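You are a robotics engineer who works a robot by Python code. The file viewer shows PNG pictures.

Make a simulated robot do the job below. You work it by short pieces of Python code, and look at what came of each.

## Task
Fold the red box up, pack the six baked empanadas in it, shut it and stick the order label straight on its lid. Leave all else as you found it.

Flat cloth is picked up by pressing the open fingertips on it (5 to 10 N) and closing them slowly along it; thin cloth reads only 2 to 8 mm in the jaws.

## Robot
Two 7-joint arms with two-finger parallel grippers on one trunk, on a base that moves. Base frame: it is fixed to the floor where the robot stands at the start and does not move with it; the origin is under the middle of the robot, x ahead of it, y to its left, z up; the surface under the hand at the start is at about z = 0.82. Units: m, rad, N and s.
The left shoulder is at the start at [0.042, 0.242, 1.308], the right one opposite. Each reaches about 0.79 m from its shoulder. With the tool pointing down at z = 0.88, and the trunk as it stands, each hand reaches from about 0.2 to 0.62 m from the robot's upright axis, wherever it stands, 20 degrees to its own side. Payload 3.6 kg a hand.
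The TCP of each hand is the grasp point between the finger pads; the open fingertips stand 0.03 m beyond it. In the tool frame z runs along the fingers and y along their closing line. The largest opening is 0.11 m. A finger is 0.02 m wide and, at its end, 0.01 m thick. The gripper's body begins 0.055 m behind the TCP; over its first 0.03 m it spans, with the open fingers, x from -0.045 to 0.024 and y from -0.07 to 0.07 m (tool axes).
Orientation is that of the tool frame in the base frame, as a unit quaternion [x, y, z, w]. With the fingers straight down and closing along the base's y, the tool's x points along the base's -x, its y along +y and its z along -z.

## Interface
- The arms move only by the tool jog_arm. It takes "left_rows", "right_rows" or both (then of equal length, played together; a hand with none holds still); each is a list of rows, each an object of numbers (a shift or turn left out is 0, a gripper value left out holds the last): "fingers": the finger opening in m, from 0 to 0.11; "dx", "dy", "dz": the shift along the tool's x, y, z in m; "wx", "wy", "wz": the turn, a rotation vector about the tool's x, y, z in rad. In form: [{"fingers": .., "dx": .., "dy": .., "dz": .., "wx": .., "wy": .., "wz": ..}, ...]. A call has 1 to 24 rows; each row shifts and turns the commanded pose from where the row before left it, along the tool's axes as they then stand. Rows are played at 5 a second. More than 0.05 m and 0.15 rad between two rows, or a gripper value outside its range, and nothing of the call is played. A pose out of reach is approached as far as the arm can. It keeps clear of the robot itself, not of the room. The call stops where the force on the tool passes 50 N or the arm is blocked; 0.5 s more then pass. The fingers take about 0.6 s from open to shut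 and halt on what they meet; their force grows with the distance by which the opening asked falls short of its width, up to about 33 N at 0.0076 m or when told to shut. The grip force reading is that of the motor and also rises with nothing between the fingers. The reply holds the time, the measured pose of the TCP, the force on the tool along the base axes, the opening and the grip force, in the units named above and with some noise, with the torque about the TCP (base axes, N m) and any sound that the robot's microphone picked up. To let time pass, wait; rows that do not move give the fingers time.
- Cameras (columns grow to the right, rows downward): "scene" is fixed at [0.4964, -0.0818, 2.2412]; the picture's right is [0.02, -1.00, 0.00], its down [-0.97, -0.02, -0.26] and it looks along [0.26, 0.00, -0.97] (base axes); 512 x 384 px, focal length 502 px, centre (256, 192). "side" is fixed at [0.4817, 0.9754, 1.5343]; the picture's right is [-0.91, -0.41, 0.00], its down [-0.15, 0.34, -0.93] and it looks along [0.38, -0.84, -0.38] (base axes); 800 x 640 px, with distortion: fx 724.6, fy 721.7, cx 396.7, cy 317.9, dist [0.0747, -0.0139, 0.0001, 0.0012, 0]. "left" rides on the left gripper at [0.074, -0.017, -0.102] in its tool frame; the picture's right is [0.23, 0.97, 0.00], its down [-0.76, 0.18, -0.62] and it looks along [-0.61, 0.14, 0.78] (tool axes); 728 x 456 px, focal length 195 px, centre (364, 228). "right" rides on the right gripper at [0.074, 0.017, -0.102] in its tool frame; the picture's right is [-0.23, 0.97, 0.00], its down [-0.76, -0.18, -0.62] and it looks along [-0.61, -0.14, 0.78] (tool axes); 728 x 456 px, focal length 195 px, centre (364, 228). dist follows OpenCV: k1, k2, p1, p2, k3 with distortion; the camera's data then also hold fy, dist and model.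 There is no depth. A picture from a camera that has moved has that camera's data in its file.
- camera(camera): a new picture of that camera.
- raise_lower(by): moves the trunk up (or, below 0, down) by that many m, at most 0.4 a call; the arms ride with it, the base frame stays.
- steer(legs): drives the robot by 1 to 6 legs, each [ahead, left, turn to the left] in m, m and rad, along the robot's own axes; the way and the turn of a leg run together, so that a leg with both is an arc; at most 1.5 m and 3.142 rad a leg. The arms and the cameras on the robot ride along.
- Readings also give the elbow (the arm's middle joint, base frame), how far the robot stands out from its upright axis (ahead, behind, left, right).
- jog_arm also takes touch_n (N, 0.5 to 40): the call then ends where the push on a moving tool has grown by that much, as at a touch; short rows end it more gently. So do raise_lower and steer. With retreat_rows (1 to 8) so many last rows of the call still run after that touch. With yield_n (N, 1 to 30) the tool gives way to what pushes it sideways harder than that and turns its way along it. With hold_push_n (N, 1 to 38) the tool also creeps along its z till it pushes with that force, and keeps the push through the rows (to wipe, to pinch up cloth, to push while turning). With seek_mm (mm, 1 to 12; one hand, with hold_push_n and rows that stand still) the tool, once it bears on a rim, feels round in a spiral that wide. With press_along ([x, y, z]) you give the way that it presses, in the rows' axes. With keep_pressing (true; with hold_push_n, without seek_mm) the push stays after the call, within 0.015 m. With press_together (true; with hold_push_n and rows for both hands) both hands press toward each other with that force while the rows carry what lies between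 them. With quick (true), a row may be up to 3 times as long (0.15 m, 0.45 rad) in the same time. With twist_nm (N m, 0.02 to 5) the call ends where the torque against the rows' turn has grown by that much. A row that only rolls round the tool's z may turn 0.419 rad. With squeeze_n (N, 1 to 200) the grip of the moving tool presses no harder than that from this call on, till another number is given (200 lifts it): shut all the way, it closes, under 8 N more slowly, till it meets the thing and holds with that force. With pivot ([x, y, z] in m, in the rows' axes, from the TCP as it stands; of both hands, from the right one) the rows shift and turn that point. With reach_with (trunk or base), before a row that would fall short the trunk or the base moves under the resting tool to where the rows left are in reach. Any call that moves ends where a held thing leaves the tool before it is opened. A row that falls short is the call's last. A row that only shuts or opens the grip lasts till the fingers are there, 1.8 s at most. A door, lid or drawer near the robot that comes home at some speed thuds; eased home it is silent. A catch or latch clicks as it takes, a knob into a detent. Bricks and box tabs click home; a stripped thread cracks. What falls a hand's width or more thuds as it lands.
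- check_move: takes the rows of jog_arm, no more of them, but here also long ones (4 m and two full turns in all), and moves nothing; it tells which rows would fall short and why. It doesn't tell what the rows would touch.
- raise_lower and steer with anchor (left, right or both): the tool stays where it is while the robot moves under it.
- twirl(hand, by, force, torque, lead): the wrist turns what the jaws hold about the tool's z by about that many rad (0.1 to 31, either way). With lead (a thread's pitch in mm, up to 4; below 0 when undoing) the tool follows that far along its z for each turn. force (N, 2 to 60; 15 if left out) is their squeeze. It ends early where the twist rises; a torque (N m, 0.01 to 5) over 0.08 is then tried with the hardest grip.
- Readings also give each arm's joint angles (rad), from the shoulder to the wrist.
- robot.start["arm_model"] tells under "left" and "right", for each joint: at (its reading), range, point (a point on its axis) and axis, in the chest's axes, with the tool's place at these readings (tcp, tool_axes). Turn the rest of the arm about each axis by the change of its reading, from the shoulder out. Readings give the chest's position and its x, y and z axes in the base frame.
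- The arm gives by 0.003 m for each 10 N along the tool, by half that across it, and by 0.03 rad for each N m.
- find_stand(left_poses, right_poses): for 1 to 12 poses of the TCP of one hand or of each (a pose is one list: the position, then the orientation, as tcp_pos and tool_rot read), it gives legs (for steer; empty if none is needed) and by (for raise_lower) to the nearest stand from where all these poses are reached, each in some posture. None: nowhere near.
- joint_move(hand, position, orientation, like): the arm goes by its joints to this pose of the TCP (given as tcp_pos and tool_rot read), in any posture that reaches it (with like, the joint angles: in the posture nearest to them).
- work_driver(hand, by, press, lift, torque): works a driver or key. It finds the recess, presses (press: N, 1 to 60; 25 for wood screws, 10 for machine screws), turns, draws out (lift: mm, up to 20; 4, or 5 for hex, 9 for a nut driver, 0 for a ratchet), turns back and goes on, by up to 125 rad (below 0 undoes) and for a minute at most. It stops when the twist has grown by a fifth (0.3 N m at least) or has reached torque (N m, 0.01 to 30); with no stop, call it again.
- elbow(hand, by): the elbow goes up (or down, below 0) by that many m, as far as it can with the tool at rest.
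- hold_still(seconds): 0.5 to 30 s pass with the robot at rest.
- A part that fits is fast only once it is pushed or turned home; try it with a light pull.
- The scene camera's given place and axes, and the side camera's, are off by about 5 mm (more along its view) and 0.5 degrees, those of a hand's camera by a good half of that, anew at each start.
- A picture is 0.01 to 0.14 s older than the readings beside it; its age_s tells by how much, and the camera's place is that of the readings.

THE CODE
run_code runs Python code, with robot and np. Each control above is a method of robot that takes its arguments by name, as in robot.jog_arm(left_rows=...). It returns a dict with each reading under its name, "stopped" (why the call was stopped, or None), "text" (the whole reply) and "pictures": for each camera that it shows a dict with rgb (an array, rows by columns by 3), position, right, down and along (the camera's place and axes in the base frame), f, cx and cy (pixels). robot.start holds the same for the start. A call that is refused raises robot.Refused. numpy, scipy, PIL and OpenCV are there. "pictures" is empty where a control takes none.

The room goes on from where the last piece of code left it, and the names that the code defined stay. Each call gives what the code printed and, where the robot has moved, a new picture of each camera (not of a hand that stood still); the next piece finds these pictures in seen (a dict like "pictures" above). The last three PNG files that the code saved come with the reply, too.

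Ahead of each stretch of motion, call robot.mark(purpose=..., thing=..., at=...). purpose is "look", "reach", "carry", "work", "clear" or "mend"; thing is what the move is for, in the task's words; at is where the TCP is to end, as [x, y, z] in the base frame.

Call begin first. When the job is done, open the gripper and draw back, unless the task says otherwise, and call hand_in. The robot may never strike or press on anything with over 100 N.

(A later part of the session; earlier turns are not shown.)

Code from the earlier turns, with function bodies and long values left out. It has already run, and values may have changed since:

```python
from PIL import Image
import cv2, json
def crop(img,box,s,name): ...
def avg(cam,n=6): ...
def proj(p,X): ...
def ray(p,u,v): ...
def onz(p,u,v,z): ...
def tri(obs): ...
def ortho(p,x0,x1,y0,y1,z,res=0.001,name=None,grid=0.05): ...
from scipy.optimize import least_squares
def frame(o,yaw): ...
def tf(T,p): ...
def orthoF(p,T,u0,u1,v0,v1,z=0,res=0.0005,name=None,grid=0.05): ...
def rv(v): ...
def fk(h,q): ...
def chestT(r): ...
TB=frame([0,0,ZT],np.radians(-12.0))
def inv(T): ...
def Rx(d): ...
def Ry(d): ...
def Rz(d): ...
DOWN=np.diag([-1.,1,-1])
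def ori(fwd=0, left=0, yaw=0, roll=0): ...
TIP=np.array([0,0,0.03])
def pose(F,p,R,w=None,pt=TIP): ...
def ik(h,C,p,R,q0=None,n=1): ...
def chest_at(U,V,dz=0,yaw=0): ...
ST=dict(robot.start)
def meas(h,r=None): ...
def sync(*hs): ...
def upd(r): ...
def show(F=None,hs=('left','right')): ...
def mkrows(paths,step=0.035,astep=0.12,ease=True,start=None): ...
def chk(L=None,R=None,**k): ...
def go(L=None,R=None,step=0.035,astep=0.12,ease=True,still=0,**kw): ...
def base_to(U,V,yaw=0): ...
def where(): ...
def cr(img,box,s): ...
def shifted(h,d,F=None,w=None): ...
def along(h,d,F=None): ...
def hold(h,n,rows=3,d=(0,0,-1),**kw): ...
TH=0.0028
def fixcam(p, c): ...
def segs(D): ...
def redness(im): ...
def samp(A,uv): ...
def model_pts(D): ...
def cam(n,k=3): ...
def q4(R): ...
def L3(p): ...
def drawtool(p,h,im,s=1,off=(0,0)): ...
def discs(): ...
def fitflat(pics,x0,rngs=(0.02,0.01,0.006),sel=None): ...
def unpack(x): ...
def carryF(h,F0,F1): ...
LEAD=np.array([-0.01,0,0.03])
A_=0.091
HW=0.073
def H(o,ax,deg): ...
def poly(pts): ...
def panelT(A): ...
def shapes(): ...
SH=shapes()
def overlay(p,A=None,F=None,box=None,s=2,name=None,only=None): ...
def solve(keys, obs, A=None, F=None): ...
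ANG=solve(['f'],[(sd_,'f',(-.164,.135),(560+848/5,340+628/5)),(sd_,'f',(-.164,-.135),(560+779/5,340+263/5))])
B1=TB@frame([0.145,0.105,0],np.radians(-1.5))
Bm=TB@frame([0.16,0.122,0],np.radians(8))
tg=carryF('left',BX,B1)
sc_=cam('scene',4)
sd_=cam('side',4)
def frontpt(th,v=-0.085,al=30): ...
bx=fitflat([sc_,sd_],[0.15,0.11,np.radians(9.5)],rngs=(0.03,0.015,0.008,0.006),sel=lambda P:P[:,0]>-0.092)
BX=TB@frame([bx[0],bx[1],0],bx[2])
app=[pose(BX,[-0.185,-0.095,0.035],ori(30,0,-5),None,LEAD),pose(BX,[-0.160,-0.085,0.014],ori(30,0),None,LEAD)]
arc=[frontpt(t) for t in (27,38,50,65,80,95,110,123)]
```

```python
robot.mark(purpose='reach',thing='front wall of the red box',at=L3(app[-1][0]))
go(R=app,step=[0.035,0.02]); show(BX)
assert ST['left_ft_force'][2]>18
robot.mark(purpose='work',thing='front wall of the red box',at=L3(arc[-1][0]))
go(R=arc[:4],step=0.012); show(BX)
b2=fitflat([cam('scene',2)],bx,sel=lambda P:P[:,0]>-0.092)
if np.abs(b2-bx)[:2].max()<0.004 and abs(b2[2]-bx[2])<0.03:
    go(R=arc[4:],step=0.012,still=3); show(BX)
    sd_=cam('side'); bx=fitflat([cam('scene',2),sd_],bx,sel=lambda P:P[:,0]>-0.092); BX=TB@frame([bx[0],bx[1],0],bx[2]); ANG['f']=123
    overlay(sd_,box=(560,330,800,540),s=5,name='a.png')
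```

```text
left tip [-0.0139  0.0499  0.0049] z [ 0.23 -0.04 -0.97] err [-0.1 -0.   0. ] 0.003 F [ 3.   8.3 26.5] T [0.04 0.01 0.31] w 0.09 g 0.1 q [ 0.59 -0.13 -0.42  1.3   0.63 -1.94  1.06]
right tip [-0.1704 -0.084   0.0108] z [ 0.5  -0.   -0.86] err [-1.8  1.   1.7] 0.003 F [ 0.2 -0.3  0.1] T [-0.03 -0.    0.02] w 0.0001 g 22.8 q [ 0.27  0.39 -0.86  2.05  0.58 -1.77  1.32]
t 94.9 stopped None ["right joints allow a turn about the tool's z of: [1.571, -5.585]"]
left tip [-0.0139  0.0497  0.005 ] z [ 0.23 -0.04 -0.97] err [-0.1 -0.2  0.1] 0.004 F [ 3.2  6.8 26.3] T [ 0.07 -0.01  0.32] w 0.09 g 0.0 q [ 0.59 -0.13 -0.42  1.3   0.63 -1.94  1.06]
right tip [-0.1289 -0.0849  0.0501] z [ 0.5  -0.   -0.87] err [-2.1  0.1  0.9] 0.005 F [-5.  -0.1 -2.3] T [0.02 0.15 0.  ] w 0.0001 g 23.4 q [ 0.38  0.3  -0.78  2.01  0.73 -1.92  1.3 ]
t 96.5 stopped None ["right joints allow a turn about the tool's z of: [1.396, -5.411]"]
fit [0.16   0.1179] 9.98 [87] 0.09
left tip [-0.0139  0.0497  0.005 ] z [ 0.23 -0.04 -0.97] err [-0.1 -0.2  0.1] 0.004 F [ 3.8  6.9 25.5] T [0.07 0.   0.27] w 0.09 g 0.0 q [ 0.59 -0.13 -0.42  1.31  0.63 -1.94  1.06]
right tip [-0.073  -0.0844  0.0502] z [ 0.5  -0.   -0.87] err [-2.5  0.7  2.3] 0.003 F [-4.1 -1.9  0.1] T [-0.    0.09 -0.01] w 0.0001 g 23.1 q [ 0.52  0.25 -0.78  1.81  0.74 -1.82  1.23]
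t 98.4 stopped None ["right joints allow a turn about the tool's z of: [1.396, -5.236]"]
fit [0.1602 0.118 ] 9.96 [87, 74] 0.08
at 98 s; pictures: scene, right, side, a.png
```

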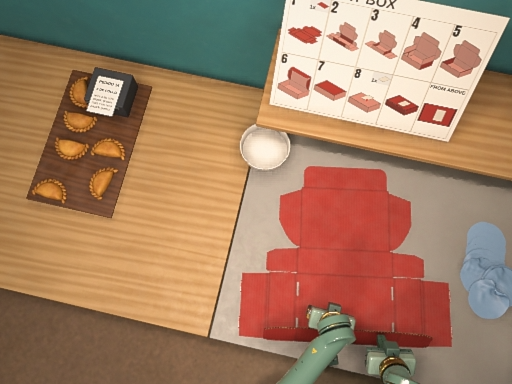

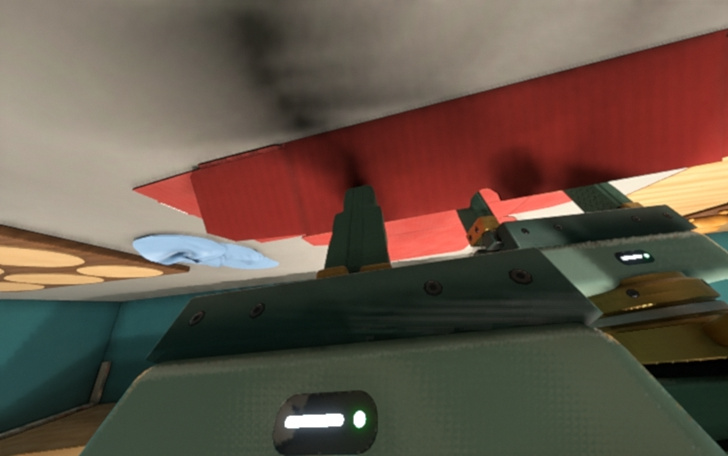

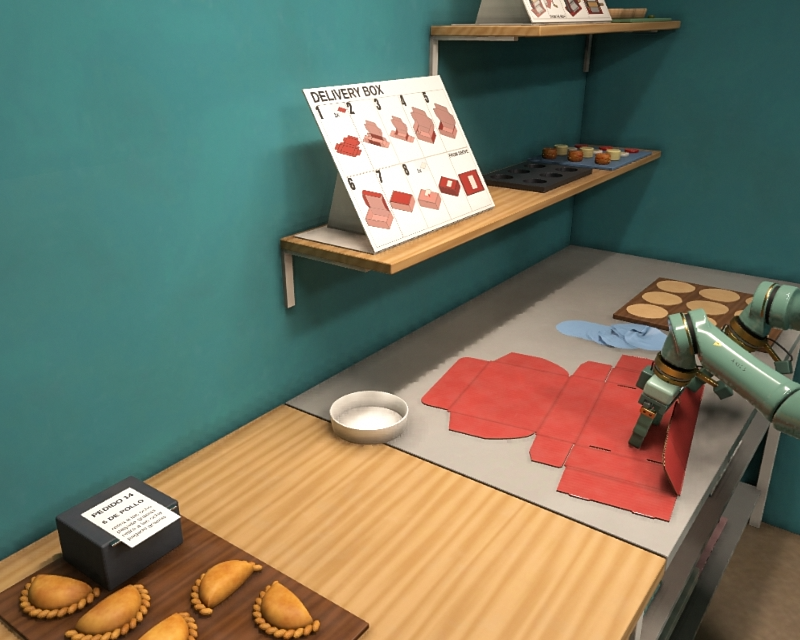

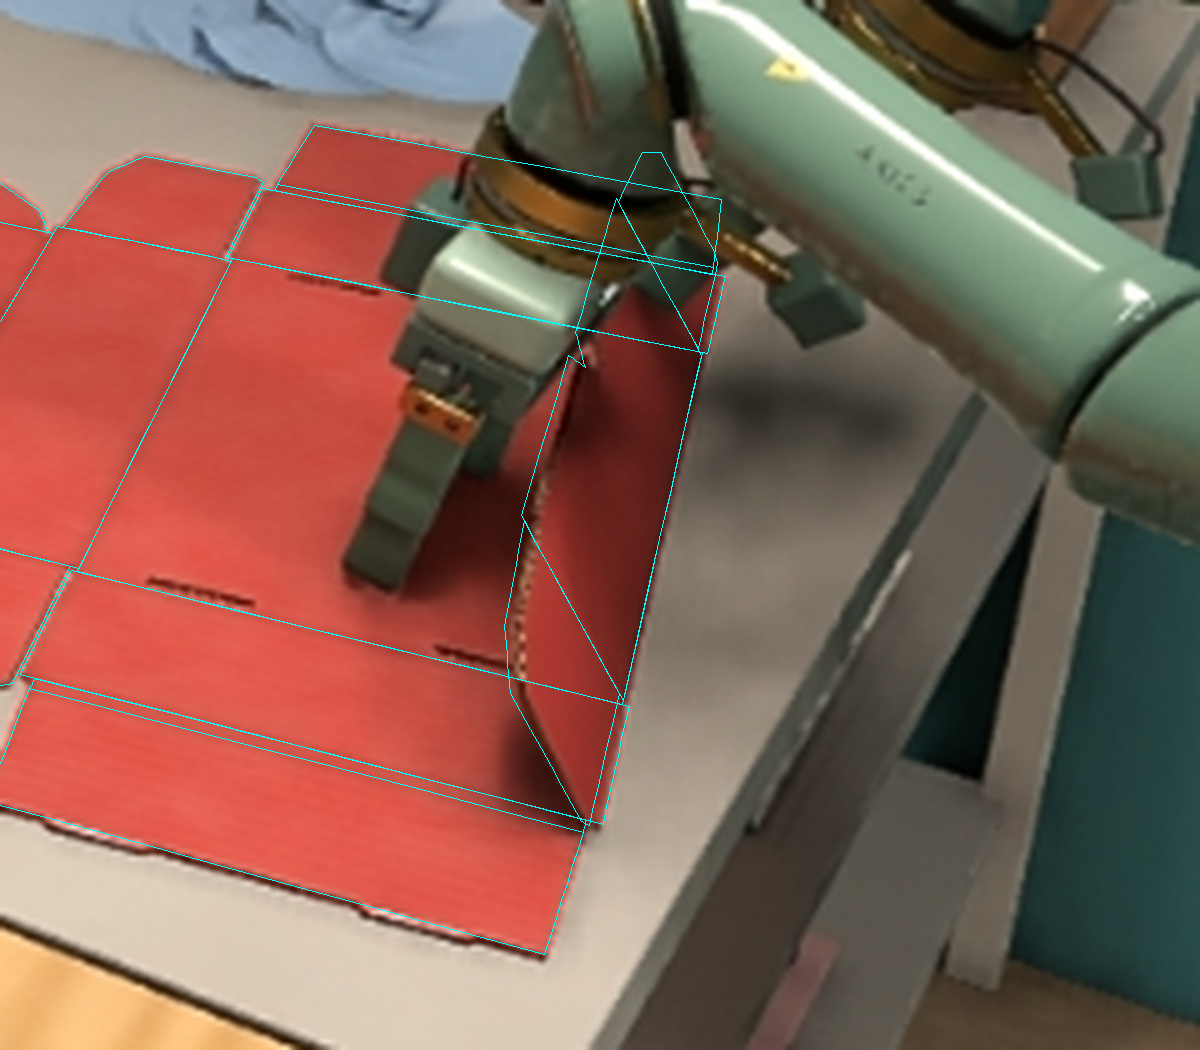

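```python
p=[pose(BX,[-0.10,-0.10,0.052],ori(26,0),None,LEAD),pose(BX,[-0.112,-0.19,0.04],ori(12,0),None,LEAD)]
robot.mark(purpose='reach',thing='front right ear of the red box',at=L3(p[-1][0]))
go(R=p,step=[0.015,0.03]); show(BX)
sd_=cam('side'); sc_=cam('scene'); ANG['f']=93
overlay(sd_,box=(560,330,800,540),s=5,name='a.png'); overlay(cam('right'),s=1.7,name='b.png'); overlay(cam('left'),s=1.7,name='c.png');
```

```text
left tip [-0.0136  0.0491  0.0052] z [ 0.23 -0.04 -0.97] err [ 0.4 -0.9  0.3] 0.002 F [ 1.2  4.7 26.3] T [0.11 0.07 0.25] w 0.0901 g 0.1 q [ 0.59 -0.13 -0.42  1.3   0.63 -1.94  1.06]
right tip [-0.1214 -0.1892  0.0397] z [ 0.21 -0.   -0.98] err [0.4 0.8 1.7] 0.005 F [ 0.3 -0.4  0.3] T [0.05 0.   0.  ] w 0.0001 g 23.2 q [ 0.5   0.41 -0.56  1.82  1.24 -2.15  1.21]
t 100.8 stopped None ["right joints allow a turn about the tool's z of: [2.269, -4.363]"]
at 101 s; pictures: scene, right, side, a.png, b.png, c.png
```

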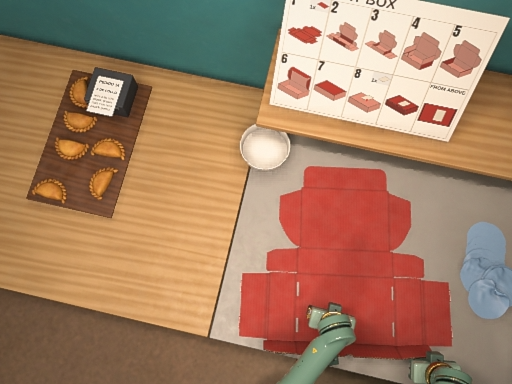

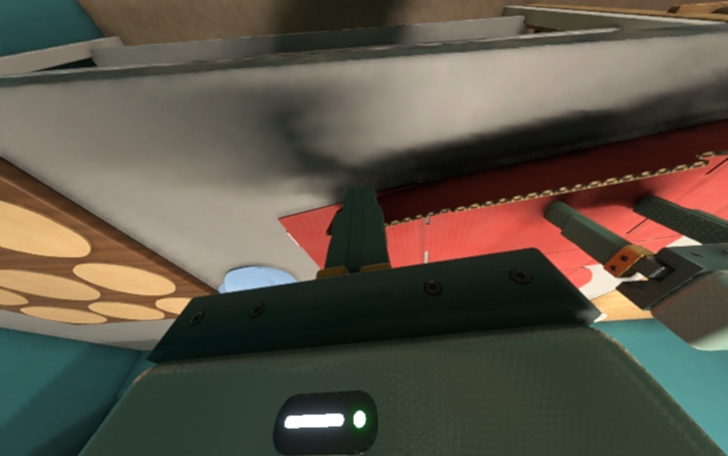

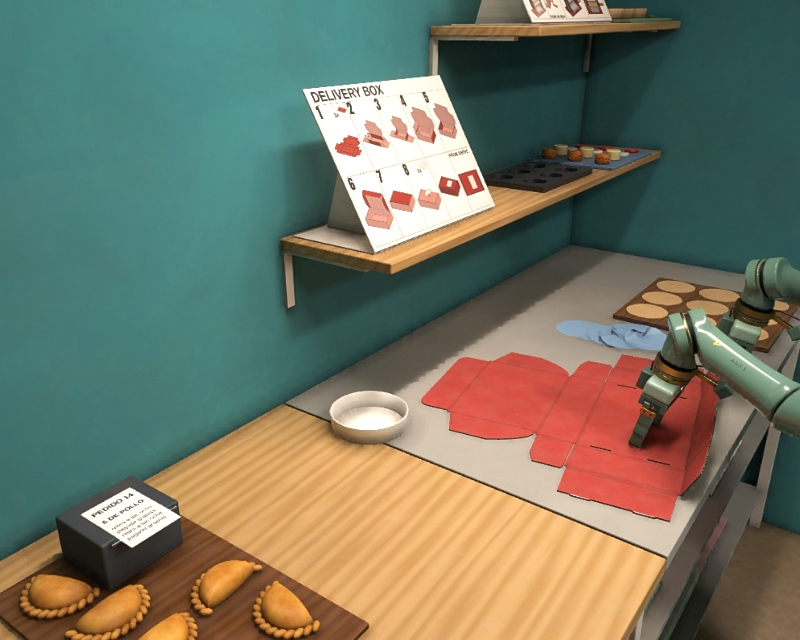

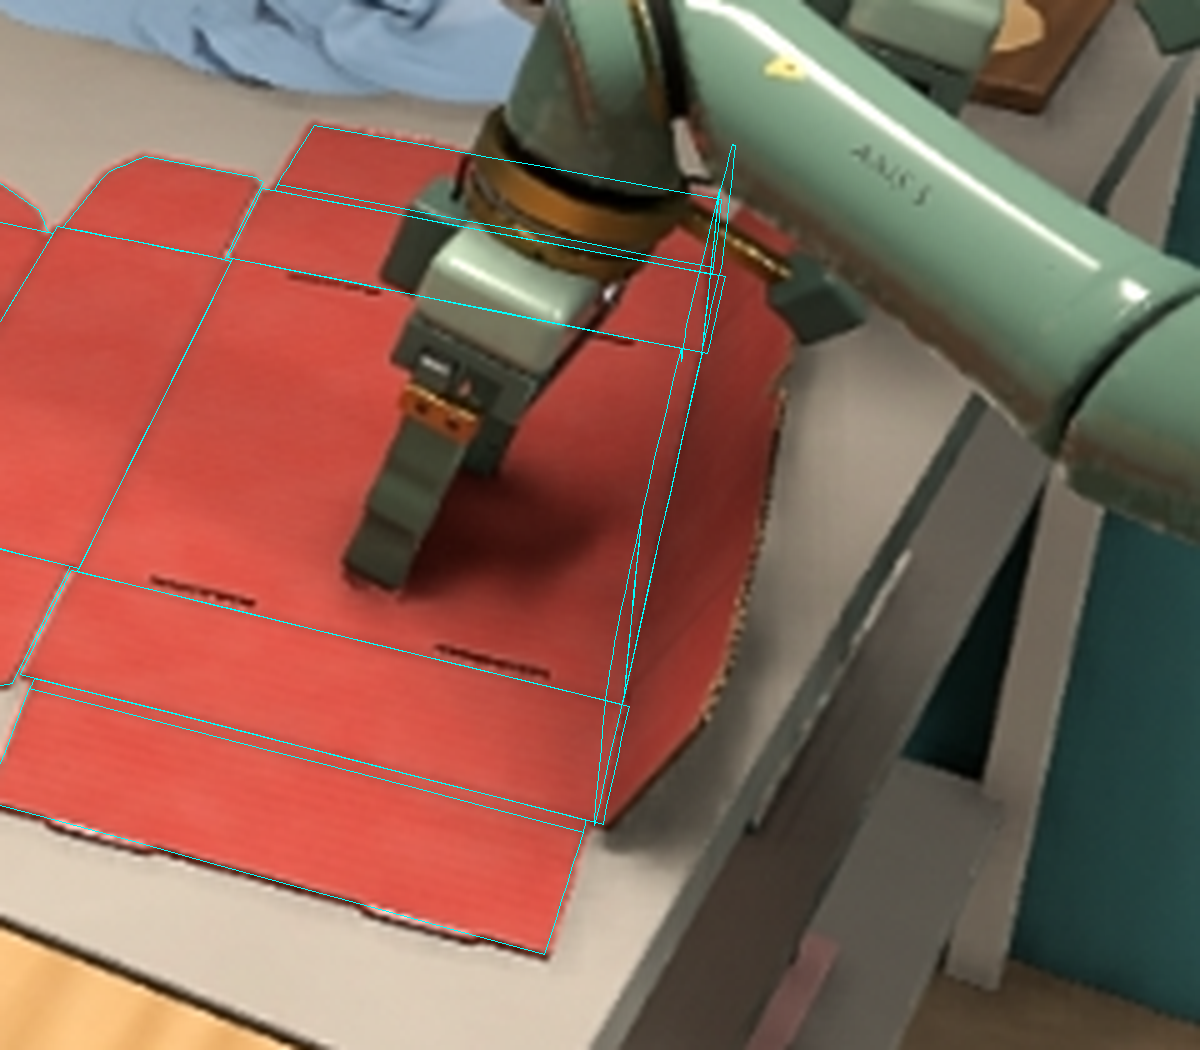

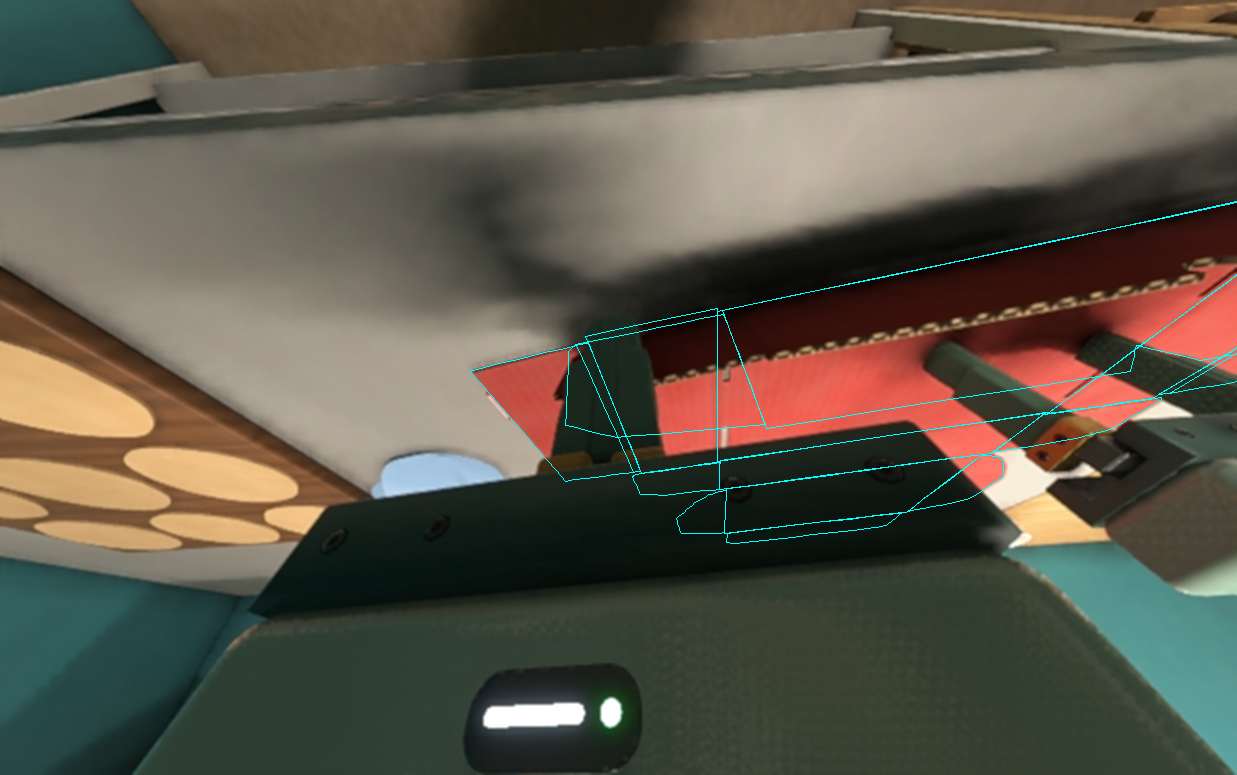

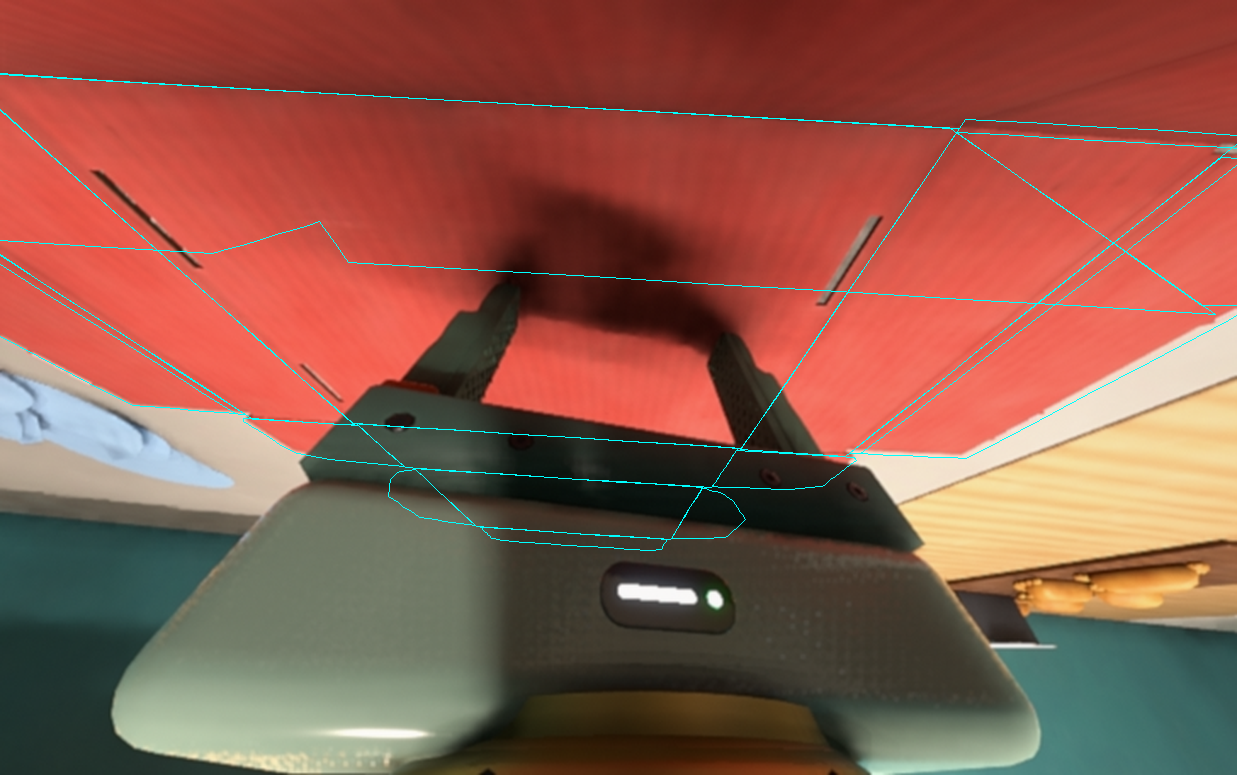

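```python
ANG=solve(['f'],[(sd_,'efL',(-.146,.222),(560+700/5,330+723/5))])
go(R=[pose(BX,[-0.135,-0.17,0.04],ori(20,0),None,LEAD)],step=0.02); show(BX,['right'])
def fitang(keys,pics,edges,rng=(10,5,3),A=None,sgn=1):
    # edges: (panel,(u0,v0),(u1,v1)); scan the angles for the strongest picture edge
    A=dict(A or ANG); Gs=[]
    for p in pics:
        g=cv2.GaussianBlur(p['rgb'].astype(np.float32),(0,0),0.8); gx=cv2.Sobel(g,cv2.CV_32F,1,0); gy=cv2.Sobel(g,cv2.CV_32F,0,1); Gs.append(np.sqrt((gx**2+gy**2).sum(2)))
    def score(A):
        T=panelT(A); s=0
        for k,a,b in edges:
            W=tf(BX@T[k],np.c_[np.linspace(a,b,25),np.full(25,TH/2)])
            for p,G in zip(pics,Gs): s+=np.sqrt(samp(G,proj(p,W))).mean()
        return s
    for r in rng:
        for k in keys:
            c=A[k]+np.linspace(-r,r,21); A[k]=float(c[np.argmax([score({**A,k:x}) for x in c])])
    print({k:round(A[k],1) for k in keys}); return A
sd_=cam('side'); sc_=cam('scene'); r_=cam('right')
ANG=fitang(['f'],[sd_,r_],[('f',(-.164,-.13),(-.164,.13)),('efL',(-.1,.222),(-.146,.222))])
overlay(sd_,box=(560,330,800,540),s=5,name='a.png'); overlay(r_,s=1.7,name='b.png');
```

```text
{'f': np.float64(64.4)} [-0.7  1.1]
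right tip [-0.1433 -0.1693  0.0386] z [ 0.34 -0.   -0.94] err [1.  0.7 2. ] 0.005 F [-0.2 -0.  -0.6] T [-0.01 -0.01  0.02] w 0.0001 g 23.1 q [ 0.36  0.45 -0.59  2.    1.04 -2.    1.2 ]
t 101.8 stopped None ["right joints allow a turn about the tool's z of: [1.92, -4.538]"]
{'f': 59.9}
at 102 s; pictures: scene, right, side, a.png, b.png
```

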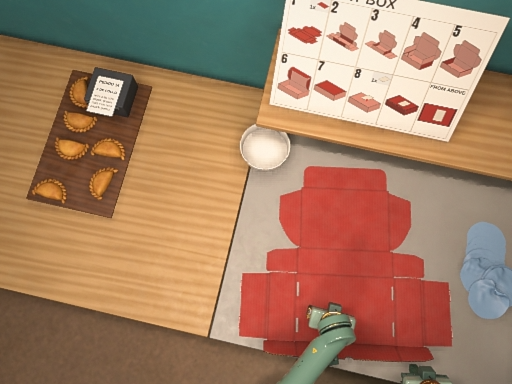

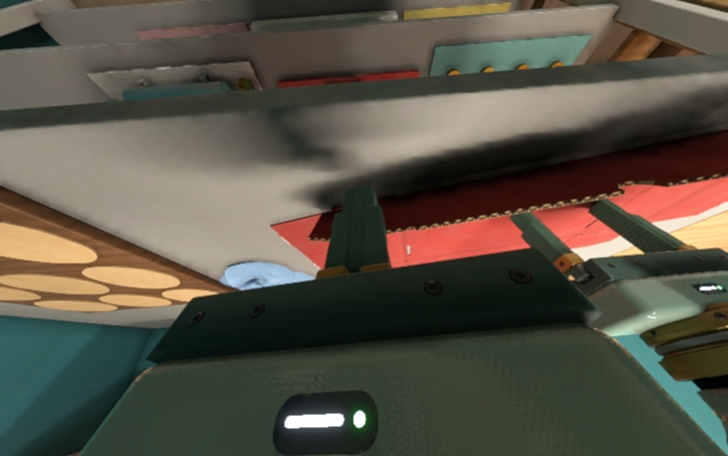

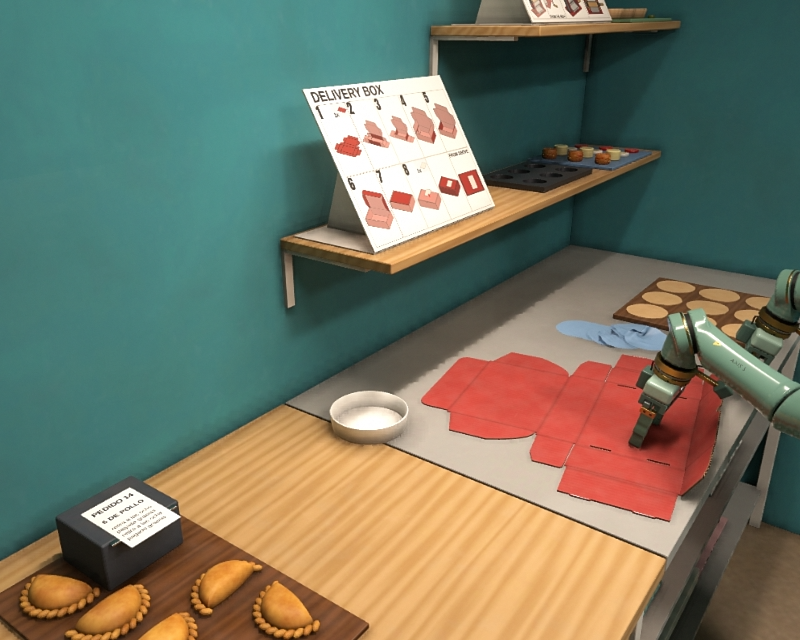

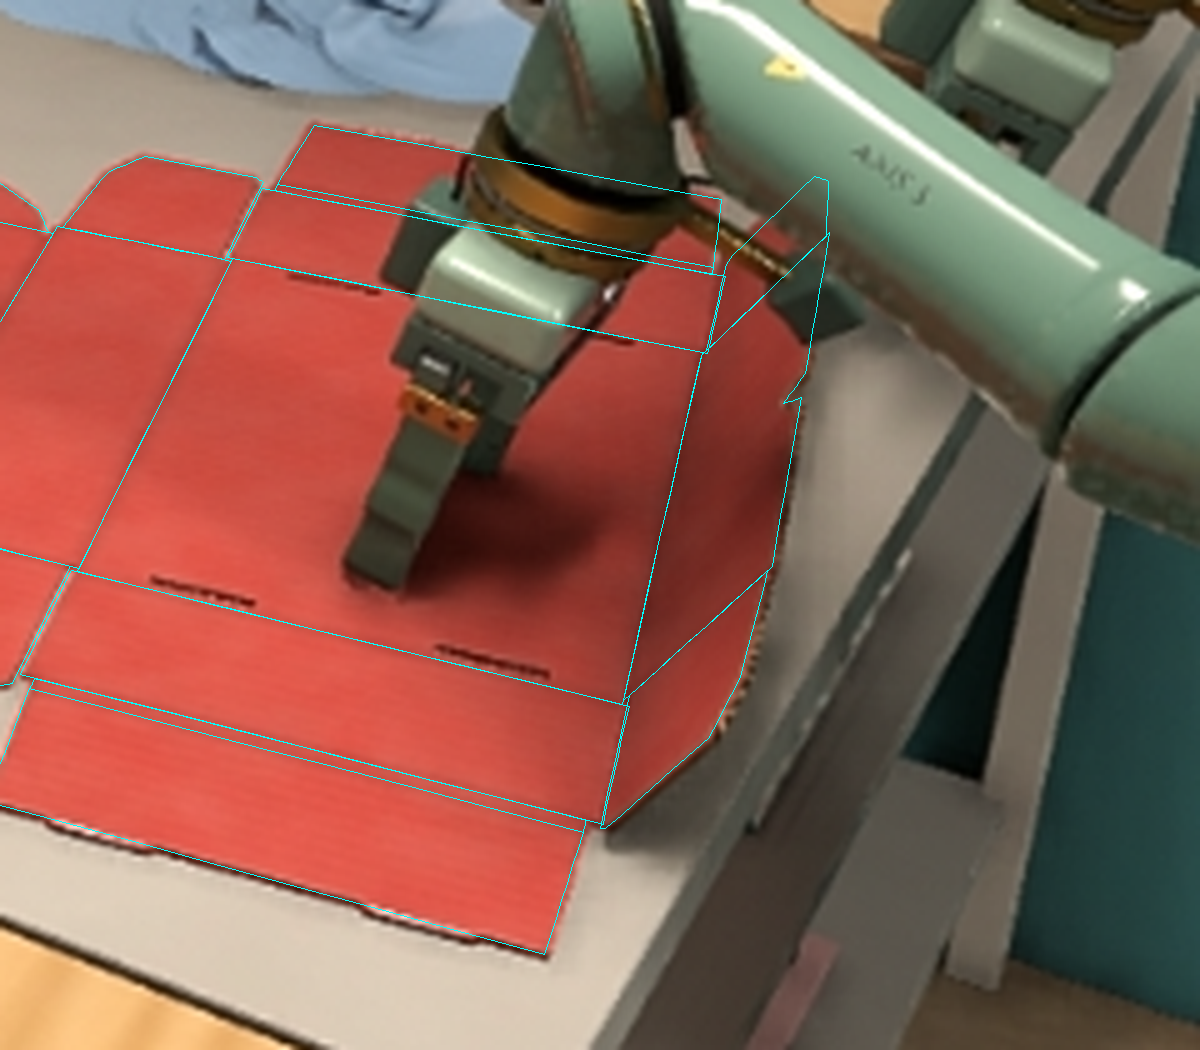

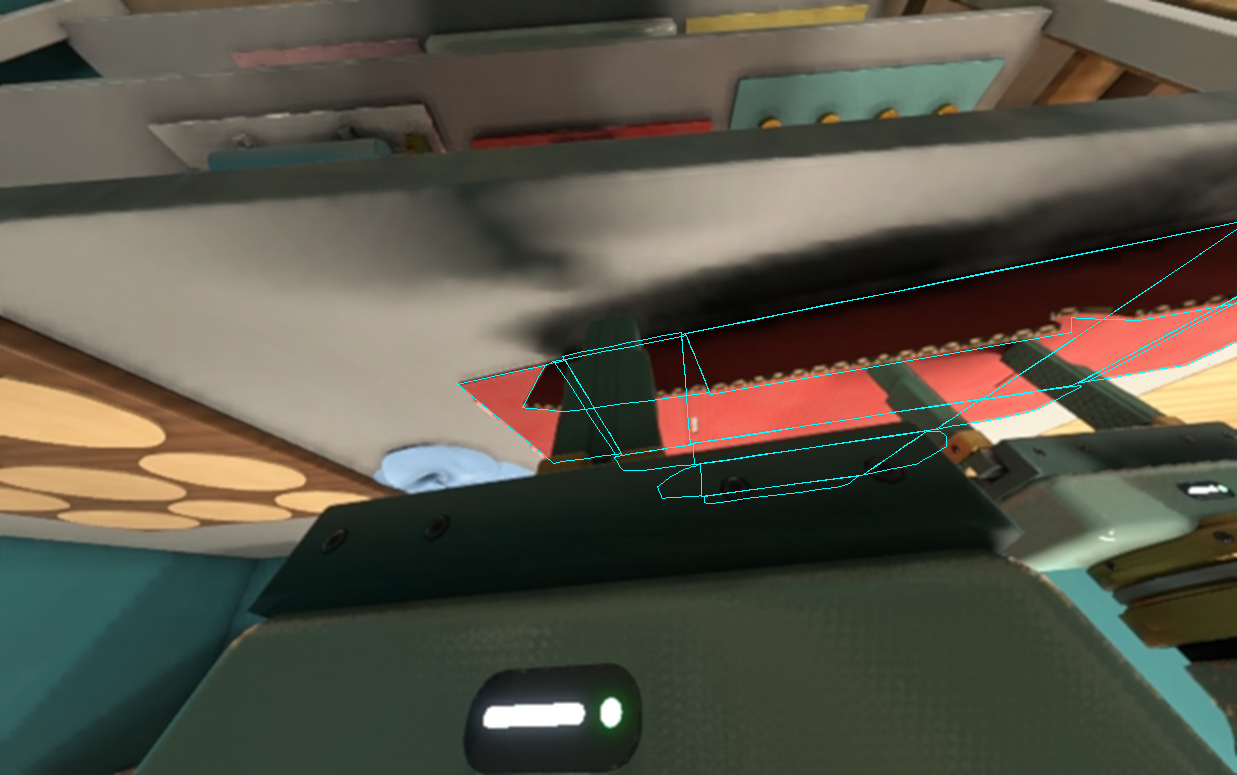

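```python
def boxpts(x0,x1,y0,y1,z0,z1,d=0.006):
    g=[np.linspace(a,b,max(2,int(abs(b-a)/d)+1)) for a,b in ((x0,x1),(y0,y1),(z0,z1))]
    P_=np.stack(np.meshgrid(*g,indexing='ij'),-1).reshape(-1,3); k=np.zeros(len(P_),bool)
    for i in range(3): k|=(P_[:,i]==g[i][0])|(P_[:,i]==g[i][-1])
    return P_[k]
def handboxes(h,w):
    B=[]; cy=0.019 if h=='right' else -0.019
    for s in (1,-1):
        for t,z0,z1 in ((0.0095,0.012,0.03),(0.0145,-0.012,0.012),(0.019,-0.055,-0.012)): B.append(('fin',(-0.01,0.01,*sorted((s*w/2,s*(w/2+t))),z0,z1)))
    B+=[('body',(-0.024,0.024,-0.056,0.056,-0.11,-0.055)),('bump',(-0.045,-0.024,-0.017,0.017,-0.115,-0.075)),('wrist',(-0.038,0.038,-0.038,0.038,-0.22,-0.11)),('cam',(0.066,0.1,cy-0.015,cy+0.015,-0.13,-0.098)),('stalk',(0.035,0.07,cy-0.012,cy+0.004,-0.135,-0.12))]
    return B
def drawhand(im,p,h,box,s,P_=None):
    tp,R=P_[:2] if P_ else meas(h)
    for n,b in handboxes(h,ST[h+'_width'] if not P_ or P_[2] is None else P_[2]):
        c=np.array([[b[i],b[2+j],b[4+k]] for i in(0,1) for j in(0,1) for k in(0,1)]); uv=((proj(p,tp+c@R.T)-box[:2])*s).round().astype(int)
        for a in range(8):
            for m in (1,2,4):
                if a<a^m: cv2.line(im,tuple(map(int,uv[a])),tuple(map(int,uv[a^m])),(255,255,0),1)
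    return im
bb=(610,290,800,470); im=cr(sd_['rgb'],bb,6).copy(); drawhand(im,sd_,'left',bb,6); Image.fromarray(im).save('a.png')
bb=(280,280,400,384); im=cr(sc_['rgb'],bb,9).copy(); drawhand(im,sc_,'left',bb,9); Image.fromarray(im).save('b.png')
```

```text
at 102 s; pictures: a.png, b.png
```

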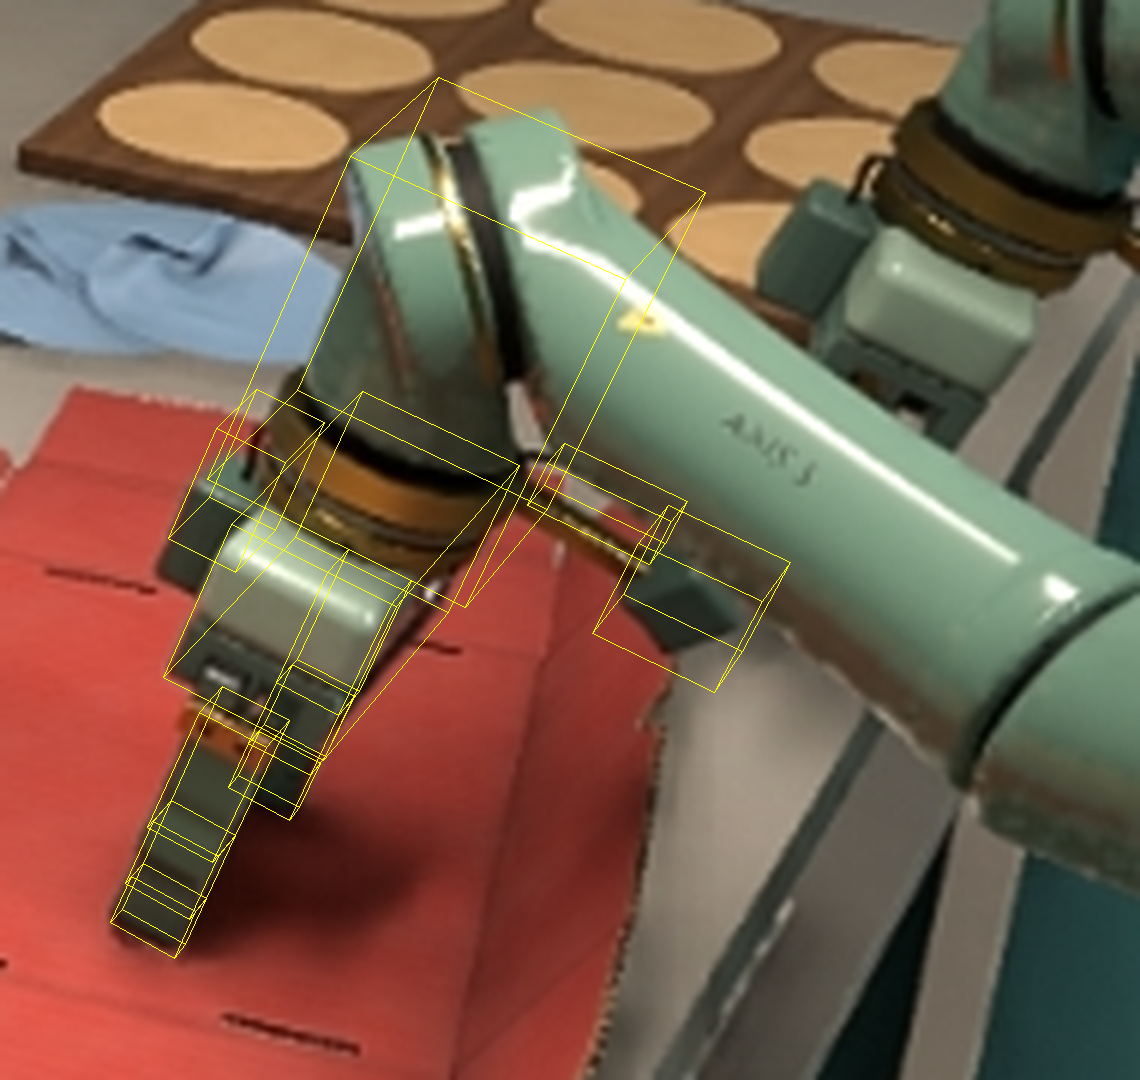

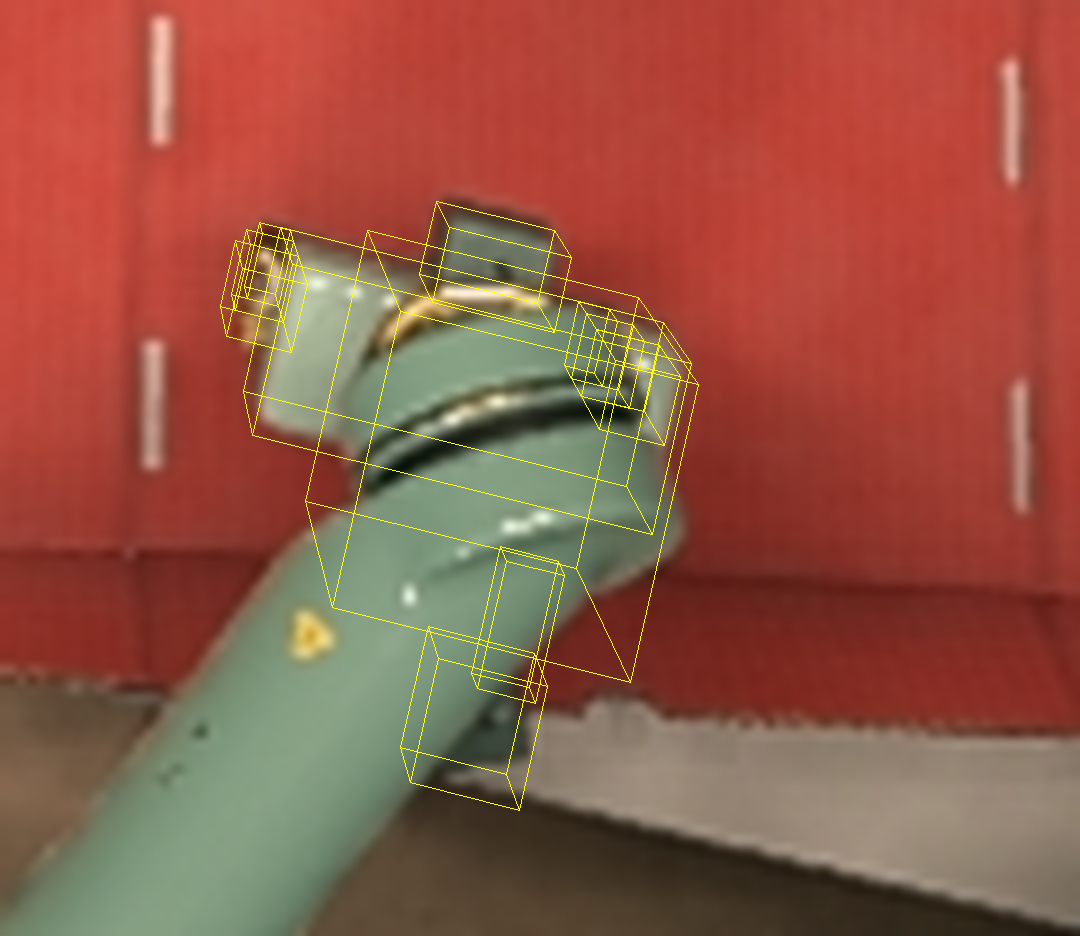

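```python
from matplotlib.path import Path as MP
```

```text
Traceback (most recent call last):
  File "code47", line 2, in <module>
    from matplotlib.path import Path as MP
ModuleNotFoundError: No module named 'matplotlib'
at 102 s; pictures: none, as the robot has not moved
```

```python
def handboxes(h,w):
    B=[]; cy=0.019 if h=='right' else -0.019
    for s in (1,-1):
        for t,z0,z1 in ((0.0095,0.012,0.03),(0.0145,-0.012,0.012),(0.019,-0.055,-0.012)): B.append(('fin',(-0.01,0.01,*sorted((s*w/2,s*(w/2+t))),z0,z1)))
    B+=[('body',(-0.024,0.024,-0.056,0.056,-0.102,-0.055)),('body',(-0.045,-0.024,-0.017,0.017,-0.112,-0.068)),('cam',(0.066,0.095,cy-0.014,cy+0.014,-0.123,-0.094)),('cam',(0.035,0.07,cy-0.012,cy+0.004,-0.128,-0.112))]
    return B
_HP={}
def handpts(h,w):
    k=(h,round(w,3))
    if k not in _HP:
        d={}
        for n,b in handboxes(h,w): d.setdefault(n,[]).append(boxpts(*b,d=0.004 if n=='fin' else 0.008))
        a=np.linspace(0,2*np.pi,20,endpoint=False); d['wrist']=[np.c_[0.04*np.cos(a),0.04*np.sin(a),np.full(20,z)] for z in np.arange(-0.225,-0.1,0.012)]
        _HP[k]={n:np.vstack(v) for n,v in d.items()}
    return _HP[k]
def pdist(P_,poly_):
    Q=poly_[:,:2]; X=P_[:,:2]; a=Q; b=np.roll(Q,-1,0); ab=b-a
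    t=np.clip(((X[:,None]-a)*ab).sum(2)/(ab**2).sum(1),0,1); d=np.linalg.norm(X[:,None]-(a+t[...,None]*ab),axis=2).min(1)
    c=((a[:,1]>X[:,None,1])!=(b[:,1]>X[:,None,1]))&(X[:,None,0]<(b[:,0]-a[:,0])*(X[:,None,1]-a[:,1])/(b[:,1]-a[:,1]+1e-12)+a[:,0])
    d[c.sum(1)%2==1]=0
    return np.hypot(d,np.maximum(np.abs(P_[:,2]-TH/2)-TH/2,0))
def clear(h,P_,A,F=None,w=0.0,lim=0.012,only=None):
    F=BX if F is None else F; T=panelT(A); out={}
    for n,pts in handpts(h,w if P_[2] is None else P_[2]).items():
        W=P_[0]+pts@P_[1].T; t=tf(inv(TB),W); dz=np.hypot(np.maximum(t[:,2],0),np.maximum(0.003-t[:,0],0)).min()
        if dz<lim: out[n+':table']=dz
        for k in (only or SH):
            L=tf(inv(F@T[k]),W); m=np.abs(L[:,2])<lim+0.003
            if m.any():
                d=pdist(L[m],SH[k]).min()
                if d<lim: out[n+':'+k]=d
    return out
def fmt(d): return {k:round(v*1000) for k,v in d.items()}
def chest_now(dU=0,dV=0,dz=0):
    C=chestT(ST).copy(); C[:3,3]+=TB[:3,:3]@np.array([dU-0.17*dz,dV,dz]); return C
def track(h,poses,C=None,q=None):
    C=chestT(ST) if C is None else C; q=ST[h+'_joint angles'] if q is None else q; out=[]
    for P_ in poses:
        e,q,el=ik(h,C,P_[0],P_[1],q); out.append((e,q,tf(inv(TB),el)))
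    return out
Bo=TB@frame([0.035,0.11,0],0)
def backpose(F,th,r,v,Ro,lid=0):
    # place the fingertip against the outer face of the back wall / lid
    T=F@panelT({**ANG,'b':th,'lid':lid})['lid' if r>0.073 else 'b']; Rw=F[:3,:3]@Ro; n=T[:3,2]
    tip=np.array([[a,b,0.03] for a in(-.01,.01) for b in(-.0095,.0095)]); off=max((tip-TIP)@Rw.T@n)
    c=tf(T,[0.091+r,v,0])-n*off; return (c-Rw@TIP,Rw,None)
for th,r,v,lf,yw,rl in ((20,0.13,-0.13,78,-15,0),(35,0.115,-0.12,82,-8,0),(50,0.105,-0.11,85,0,0),(70,0.1,-0.11,82,8,0),(90,0.1,-0.11,75,12,0),(110,0.1,-0.11,68,10,0),(130,0.09,-0.105,58,5,0),(150,0.075,-0.105,50,0,0),(170,0.06,-0.105,42,-5,0)):
    P_=backpose(Bo,th,r,v,ori(0,lf,yw,rl)); A={**ANG,'b':th}
    print(th,np.round(tf(inv(Bo),P_[0]+P_[1]@TIP),3),fmt(clear('right',P_,A,Bo)),[ (round(x[0],3),np.round(x[1],1),np.round(x[2],2)) for x in [track('right',[P_],chest_now(0.03,0,-0.05))[0]]])
```

```text
20 [ 0.218 -0.13   0.033] {'fin:lid': 0, 'fin:wR': 0, 'body:table': 0} [(np.float64(0.0), array([ 0.9,  0.2, -0.1,  0.5,  2.1, -1.6,  0.2]), array([-0.07, -0.2 ,  0.19]))]
35 [ 0.194 -0.12   0.056] {'fin:lid': 0, 'fin:wR': 0, 'body:table': 12} [(np.float64(0.0), array([ 0.9,  0.2, -0.2,  0.6,  2.3, -1.8,  0.3]), array([-0.07, -0.2 ,  0.19]))]
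50 [ 0.171 -0.11   0.073] {'fin:lid': 0, 'fin:wR': 0, 'body:wR': 1} [(np.float64(0.0), array([ 0.9,  0.2, -0.2,  0.5,  2.4, -2. ,  0.4]), array([-0.06, -0.2 ,  0.2 ]))]
70 [ 0.14  -0.11   0.091] {'fin:lid': 0, 'fin:wR': 0, 'body:wR': 0} [(np.float64(0.0), array([ 0.8,  0.2, -0.3,  0.8,  2.5, -2.1,  0.6]), array([-0.08, -0.21,  0.18]))]
90 [ 0.104 -0.11   0.103] {'fin:lid': 0, 'fin:wR': 4, 'body:ebR': 9, 'body:wR': 1} [(np.float64(0.0), array([ 0.7,  0.3, -0.3,  1.1,  2.5, -2. ,  0.7]), array([-0.1 , -0.24,  0.16]))]
110 [ 0.07  -0.11   0.102] {'fin:lid': 0, 'fin:wR': 4} [(np.float64(0.0), array([ 0.6,  0.4, -0.3,  1.4,  2.3, -1.9,  0.9]), array([-0.14, -0.25,  0.15]))]
130 [ 0.045 -0.105  0.082] {'fin:lid': 0, 'fin:wR': 5, 'cam:wR': 12} [(np.float64(0.0), array([ 0.5,  0.4, -0.3,  1.7,  2.1, -1.9,  1. ]), array([-0.17, -0.26,  0.13]))]
150 [ 0.033 -0.105  0.053] {'fin:b': 4, 'fin:lid': 0, 'fin:wR': 7} [(np.float64(0.0), array([ 0.4,  0.4, -0.3,  1.8,  1.9, -1.8,  1.1]), array([-0.2 , -0.26,  0.12]))]
170 [ 0.034 -0.105  0.024] {'fin:b': 0, 'fin:lid': 4, 'fin:wR': 10} [(np.float64(0.0), array([ 0.3,  0.4, -0.3,  1.8,  1.7, -1.9,  1.2]), array([-0.2 , -0.24,  0.11]))]
at 102 s; pictures: none, as the robot has not moved
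```

```python
go(L=[shifted('left',[0,0,0.02])],R=[shifted('right',[-0.005,-0.02,0.005])],step=0.02); sync('left')
Lp=pose(TB,[0.152-0.045,0.117,0.06],ori(0,0,10,-90),0.085)
Rp=[pose(TB,[0.02,-0.17,0.10],ori(12,15)),pose(TB,[0.07,-0.19,0.15],ori(5,35))]
robot.mark(purpose='reach',thing='floor of the red box',at=L3(pose(BX,[-0.008,0,0.003],DOWN)[0]))
Lw=[pose(TB,[0.135,0.15,0.06],ori(6,0,3,-45),0.085),Lp]
print(fmt(clear('left',Lw[0],ANG)),fmt(clear('left',Lp,ANG)))
chk(L=Lw,R=Rp)
```

```text
{} {}
check: every row is in reach
at 103 s; pictures: scene, right, left, side
```

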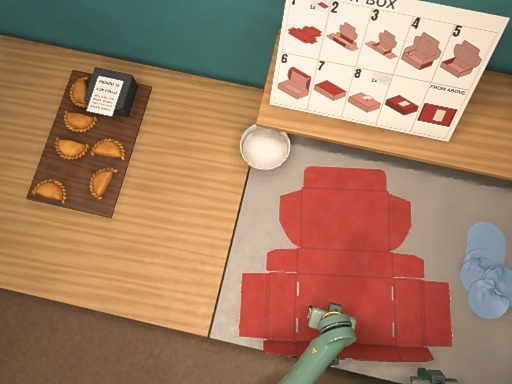

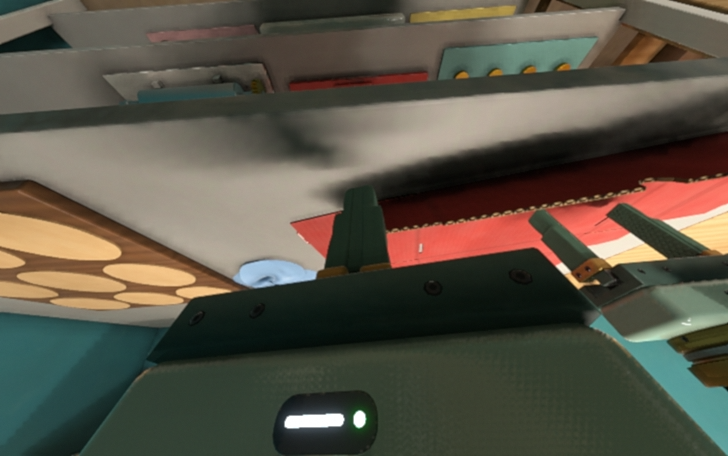

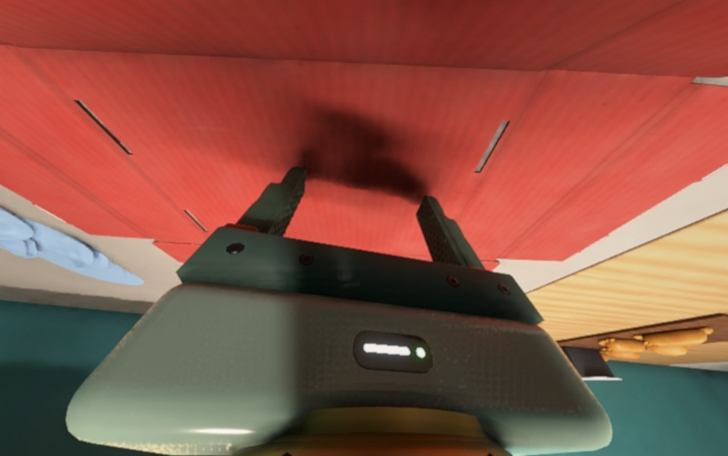

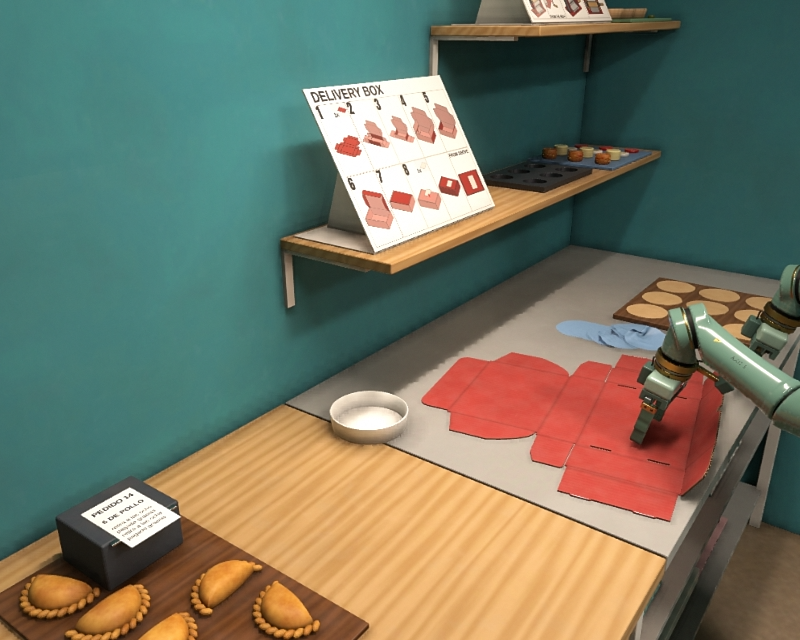

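```python
show()
go(L=[shifted('left',[0,0,0.02])]+Lw,R=[shifted('right',[-0.015,-0.02,0.015])]+Rp,step=0.04,astep=0.14); show()
upd(robot.steer(legs=[[0.045,0,0]])); upd(robot.raise_lower(by=-0.04)); sync(); where()
tg=pose(BX,[-0.008,0.0,0.009],ori(0,0,0,-90),0.085)
go(L=[tg],step=0.02); go(L=[shifted('left',[0,0,-0.012])],step=0.004,ease=False,touch_n=4); hold('left',18,3,keep_pressing=True); show(BX)
```

```text
left tip [0.136  0.1638 0.0142] z [ 0.22 -0.01 -0.97] err [0. 0. 0.] 0.0 F [-0.2 -0.   0.1] T [0.02 0.04 0.01] w 0.0901 g 0.1 q [ 0.58 -0.14 -0.4   1.34  0.65 -2.01  1.06]
right tip [ 0.0439 -0.0964  0.0434] z [ 0.33  0.06 -0.94] err [ 1.6 -2.   1.8] 0.004 F [-0.3 -0.4  0. ] T [-0.03 -0.03 -0.02] w 0.0001 g 22.8 q [ 0.34  0.51 -0.55  2.04  1.08 -2.    1.18]
t 103.3 stopped None ["left joints allow a turn about the tool's z of: [4.538, -0.524]", "right joints allow a turn about the tool's z of: [2.094, -4.538]"]
left tip [0.106  0.117  0.0597] z [ 0. -0. -1.] err [-1.   0.  -0.3] 0.003 F [-0.4 -0.5  0.3] T [-0.05  0.01 -0.01] w 0.0853 g 0.0 q [ 0.77 -0.17 -0.54  1.23  1.14 -2.42  0.12]
right tip [ 0.071  -0.1908  0.1514] z [ 0.09  0.57 -0.81] err [ 1.  -0.9  1.3] 0.004 F [ 0.  -0.2  0.1] T [-0.    0.01  0.01] w 0.0001 g 22.9 q [ 0.51  0.77 -0.18  1.7   2.11 -2.05  1.1 ]
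t 106.2 stopped None ["left joints allow a turn about the tool's z of: [3.142, -1.047]", "right joints allow a turn about the tool's z of: [2.094, -4.538]"]
base [-0.35   0.096] 0.08 chest [-0.306  0.096  0.399] [0.56, 0.327, 0.309, 0.585]
left tip [-0.0065 -0.0004  0.0021] z [-0. -0. -1.] err [0. 0. 0.] 0.0 F [-3.3  1.5 21.1] T [0.08 0.32 0.04] w 0.0856 g 0.1 q [ 0.72 -0.23 -0.45  1.24  0.99 -2.39  0.02]
right tip [-0.0987 -0.2946  0.112 ] z [ 0.19  0.55 -0.82] err [-1.4  0.1 -0.8] 0.003 F [-0.2 -0.7 -0.4] T [-0.02  0.01 -0.02] w 0.0001 g 22.6 q [ 0.73  1.1  -0.65  1.74  2.17 -1.55  0.88]
t 111.6 stopped None ["left joints allow a turn about the tool's z of: [3.142, -0.524]"]
at 112 s; pictures: scene, right, left, side
```

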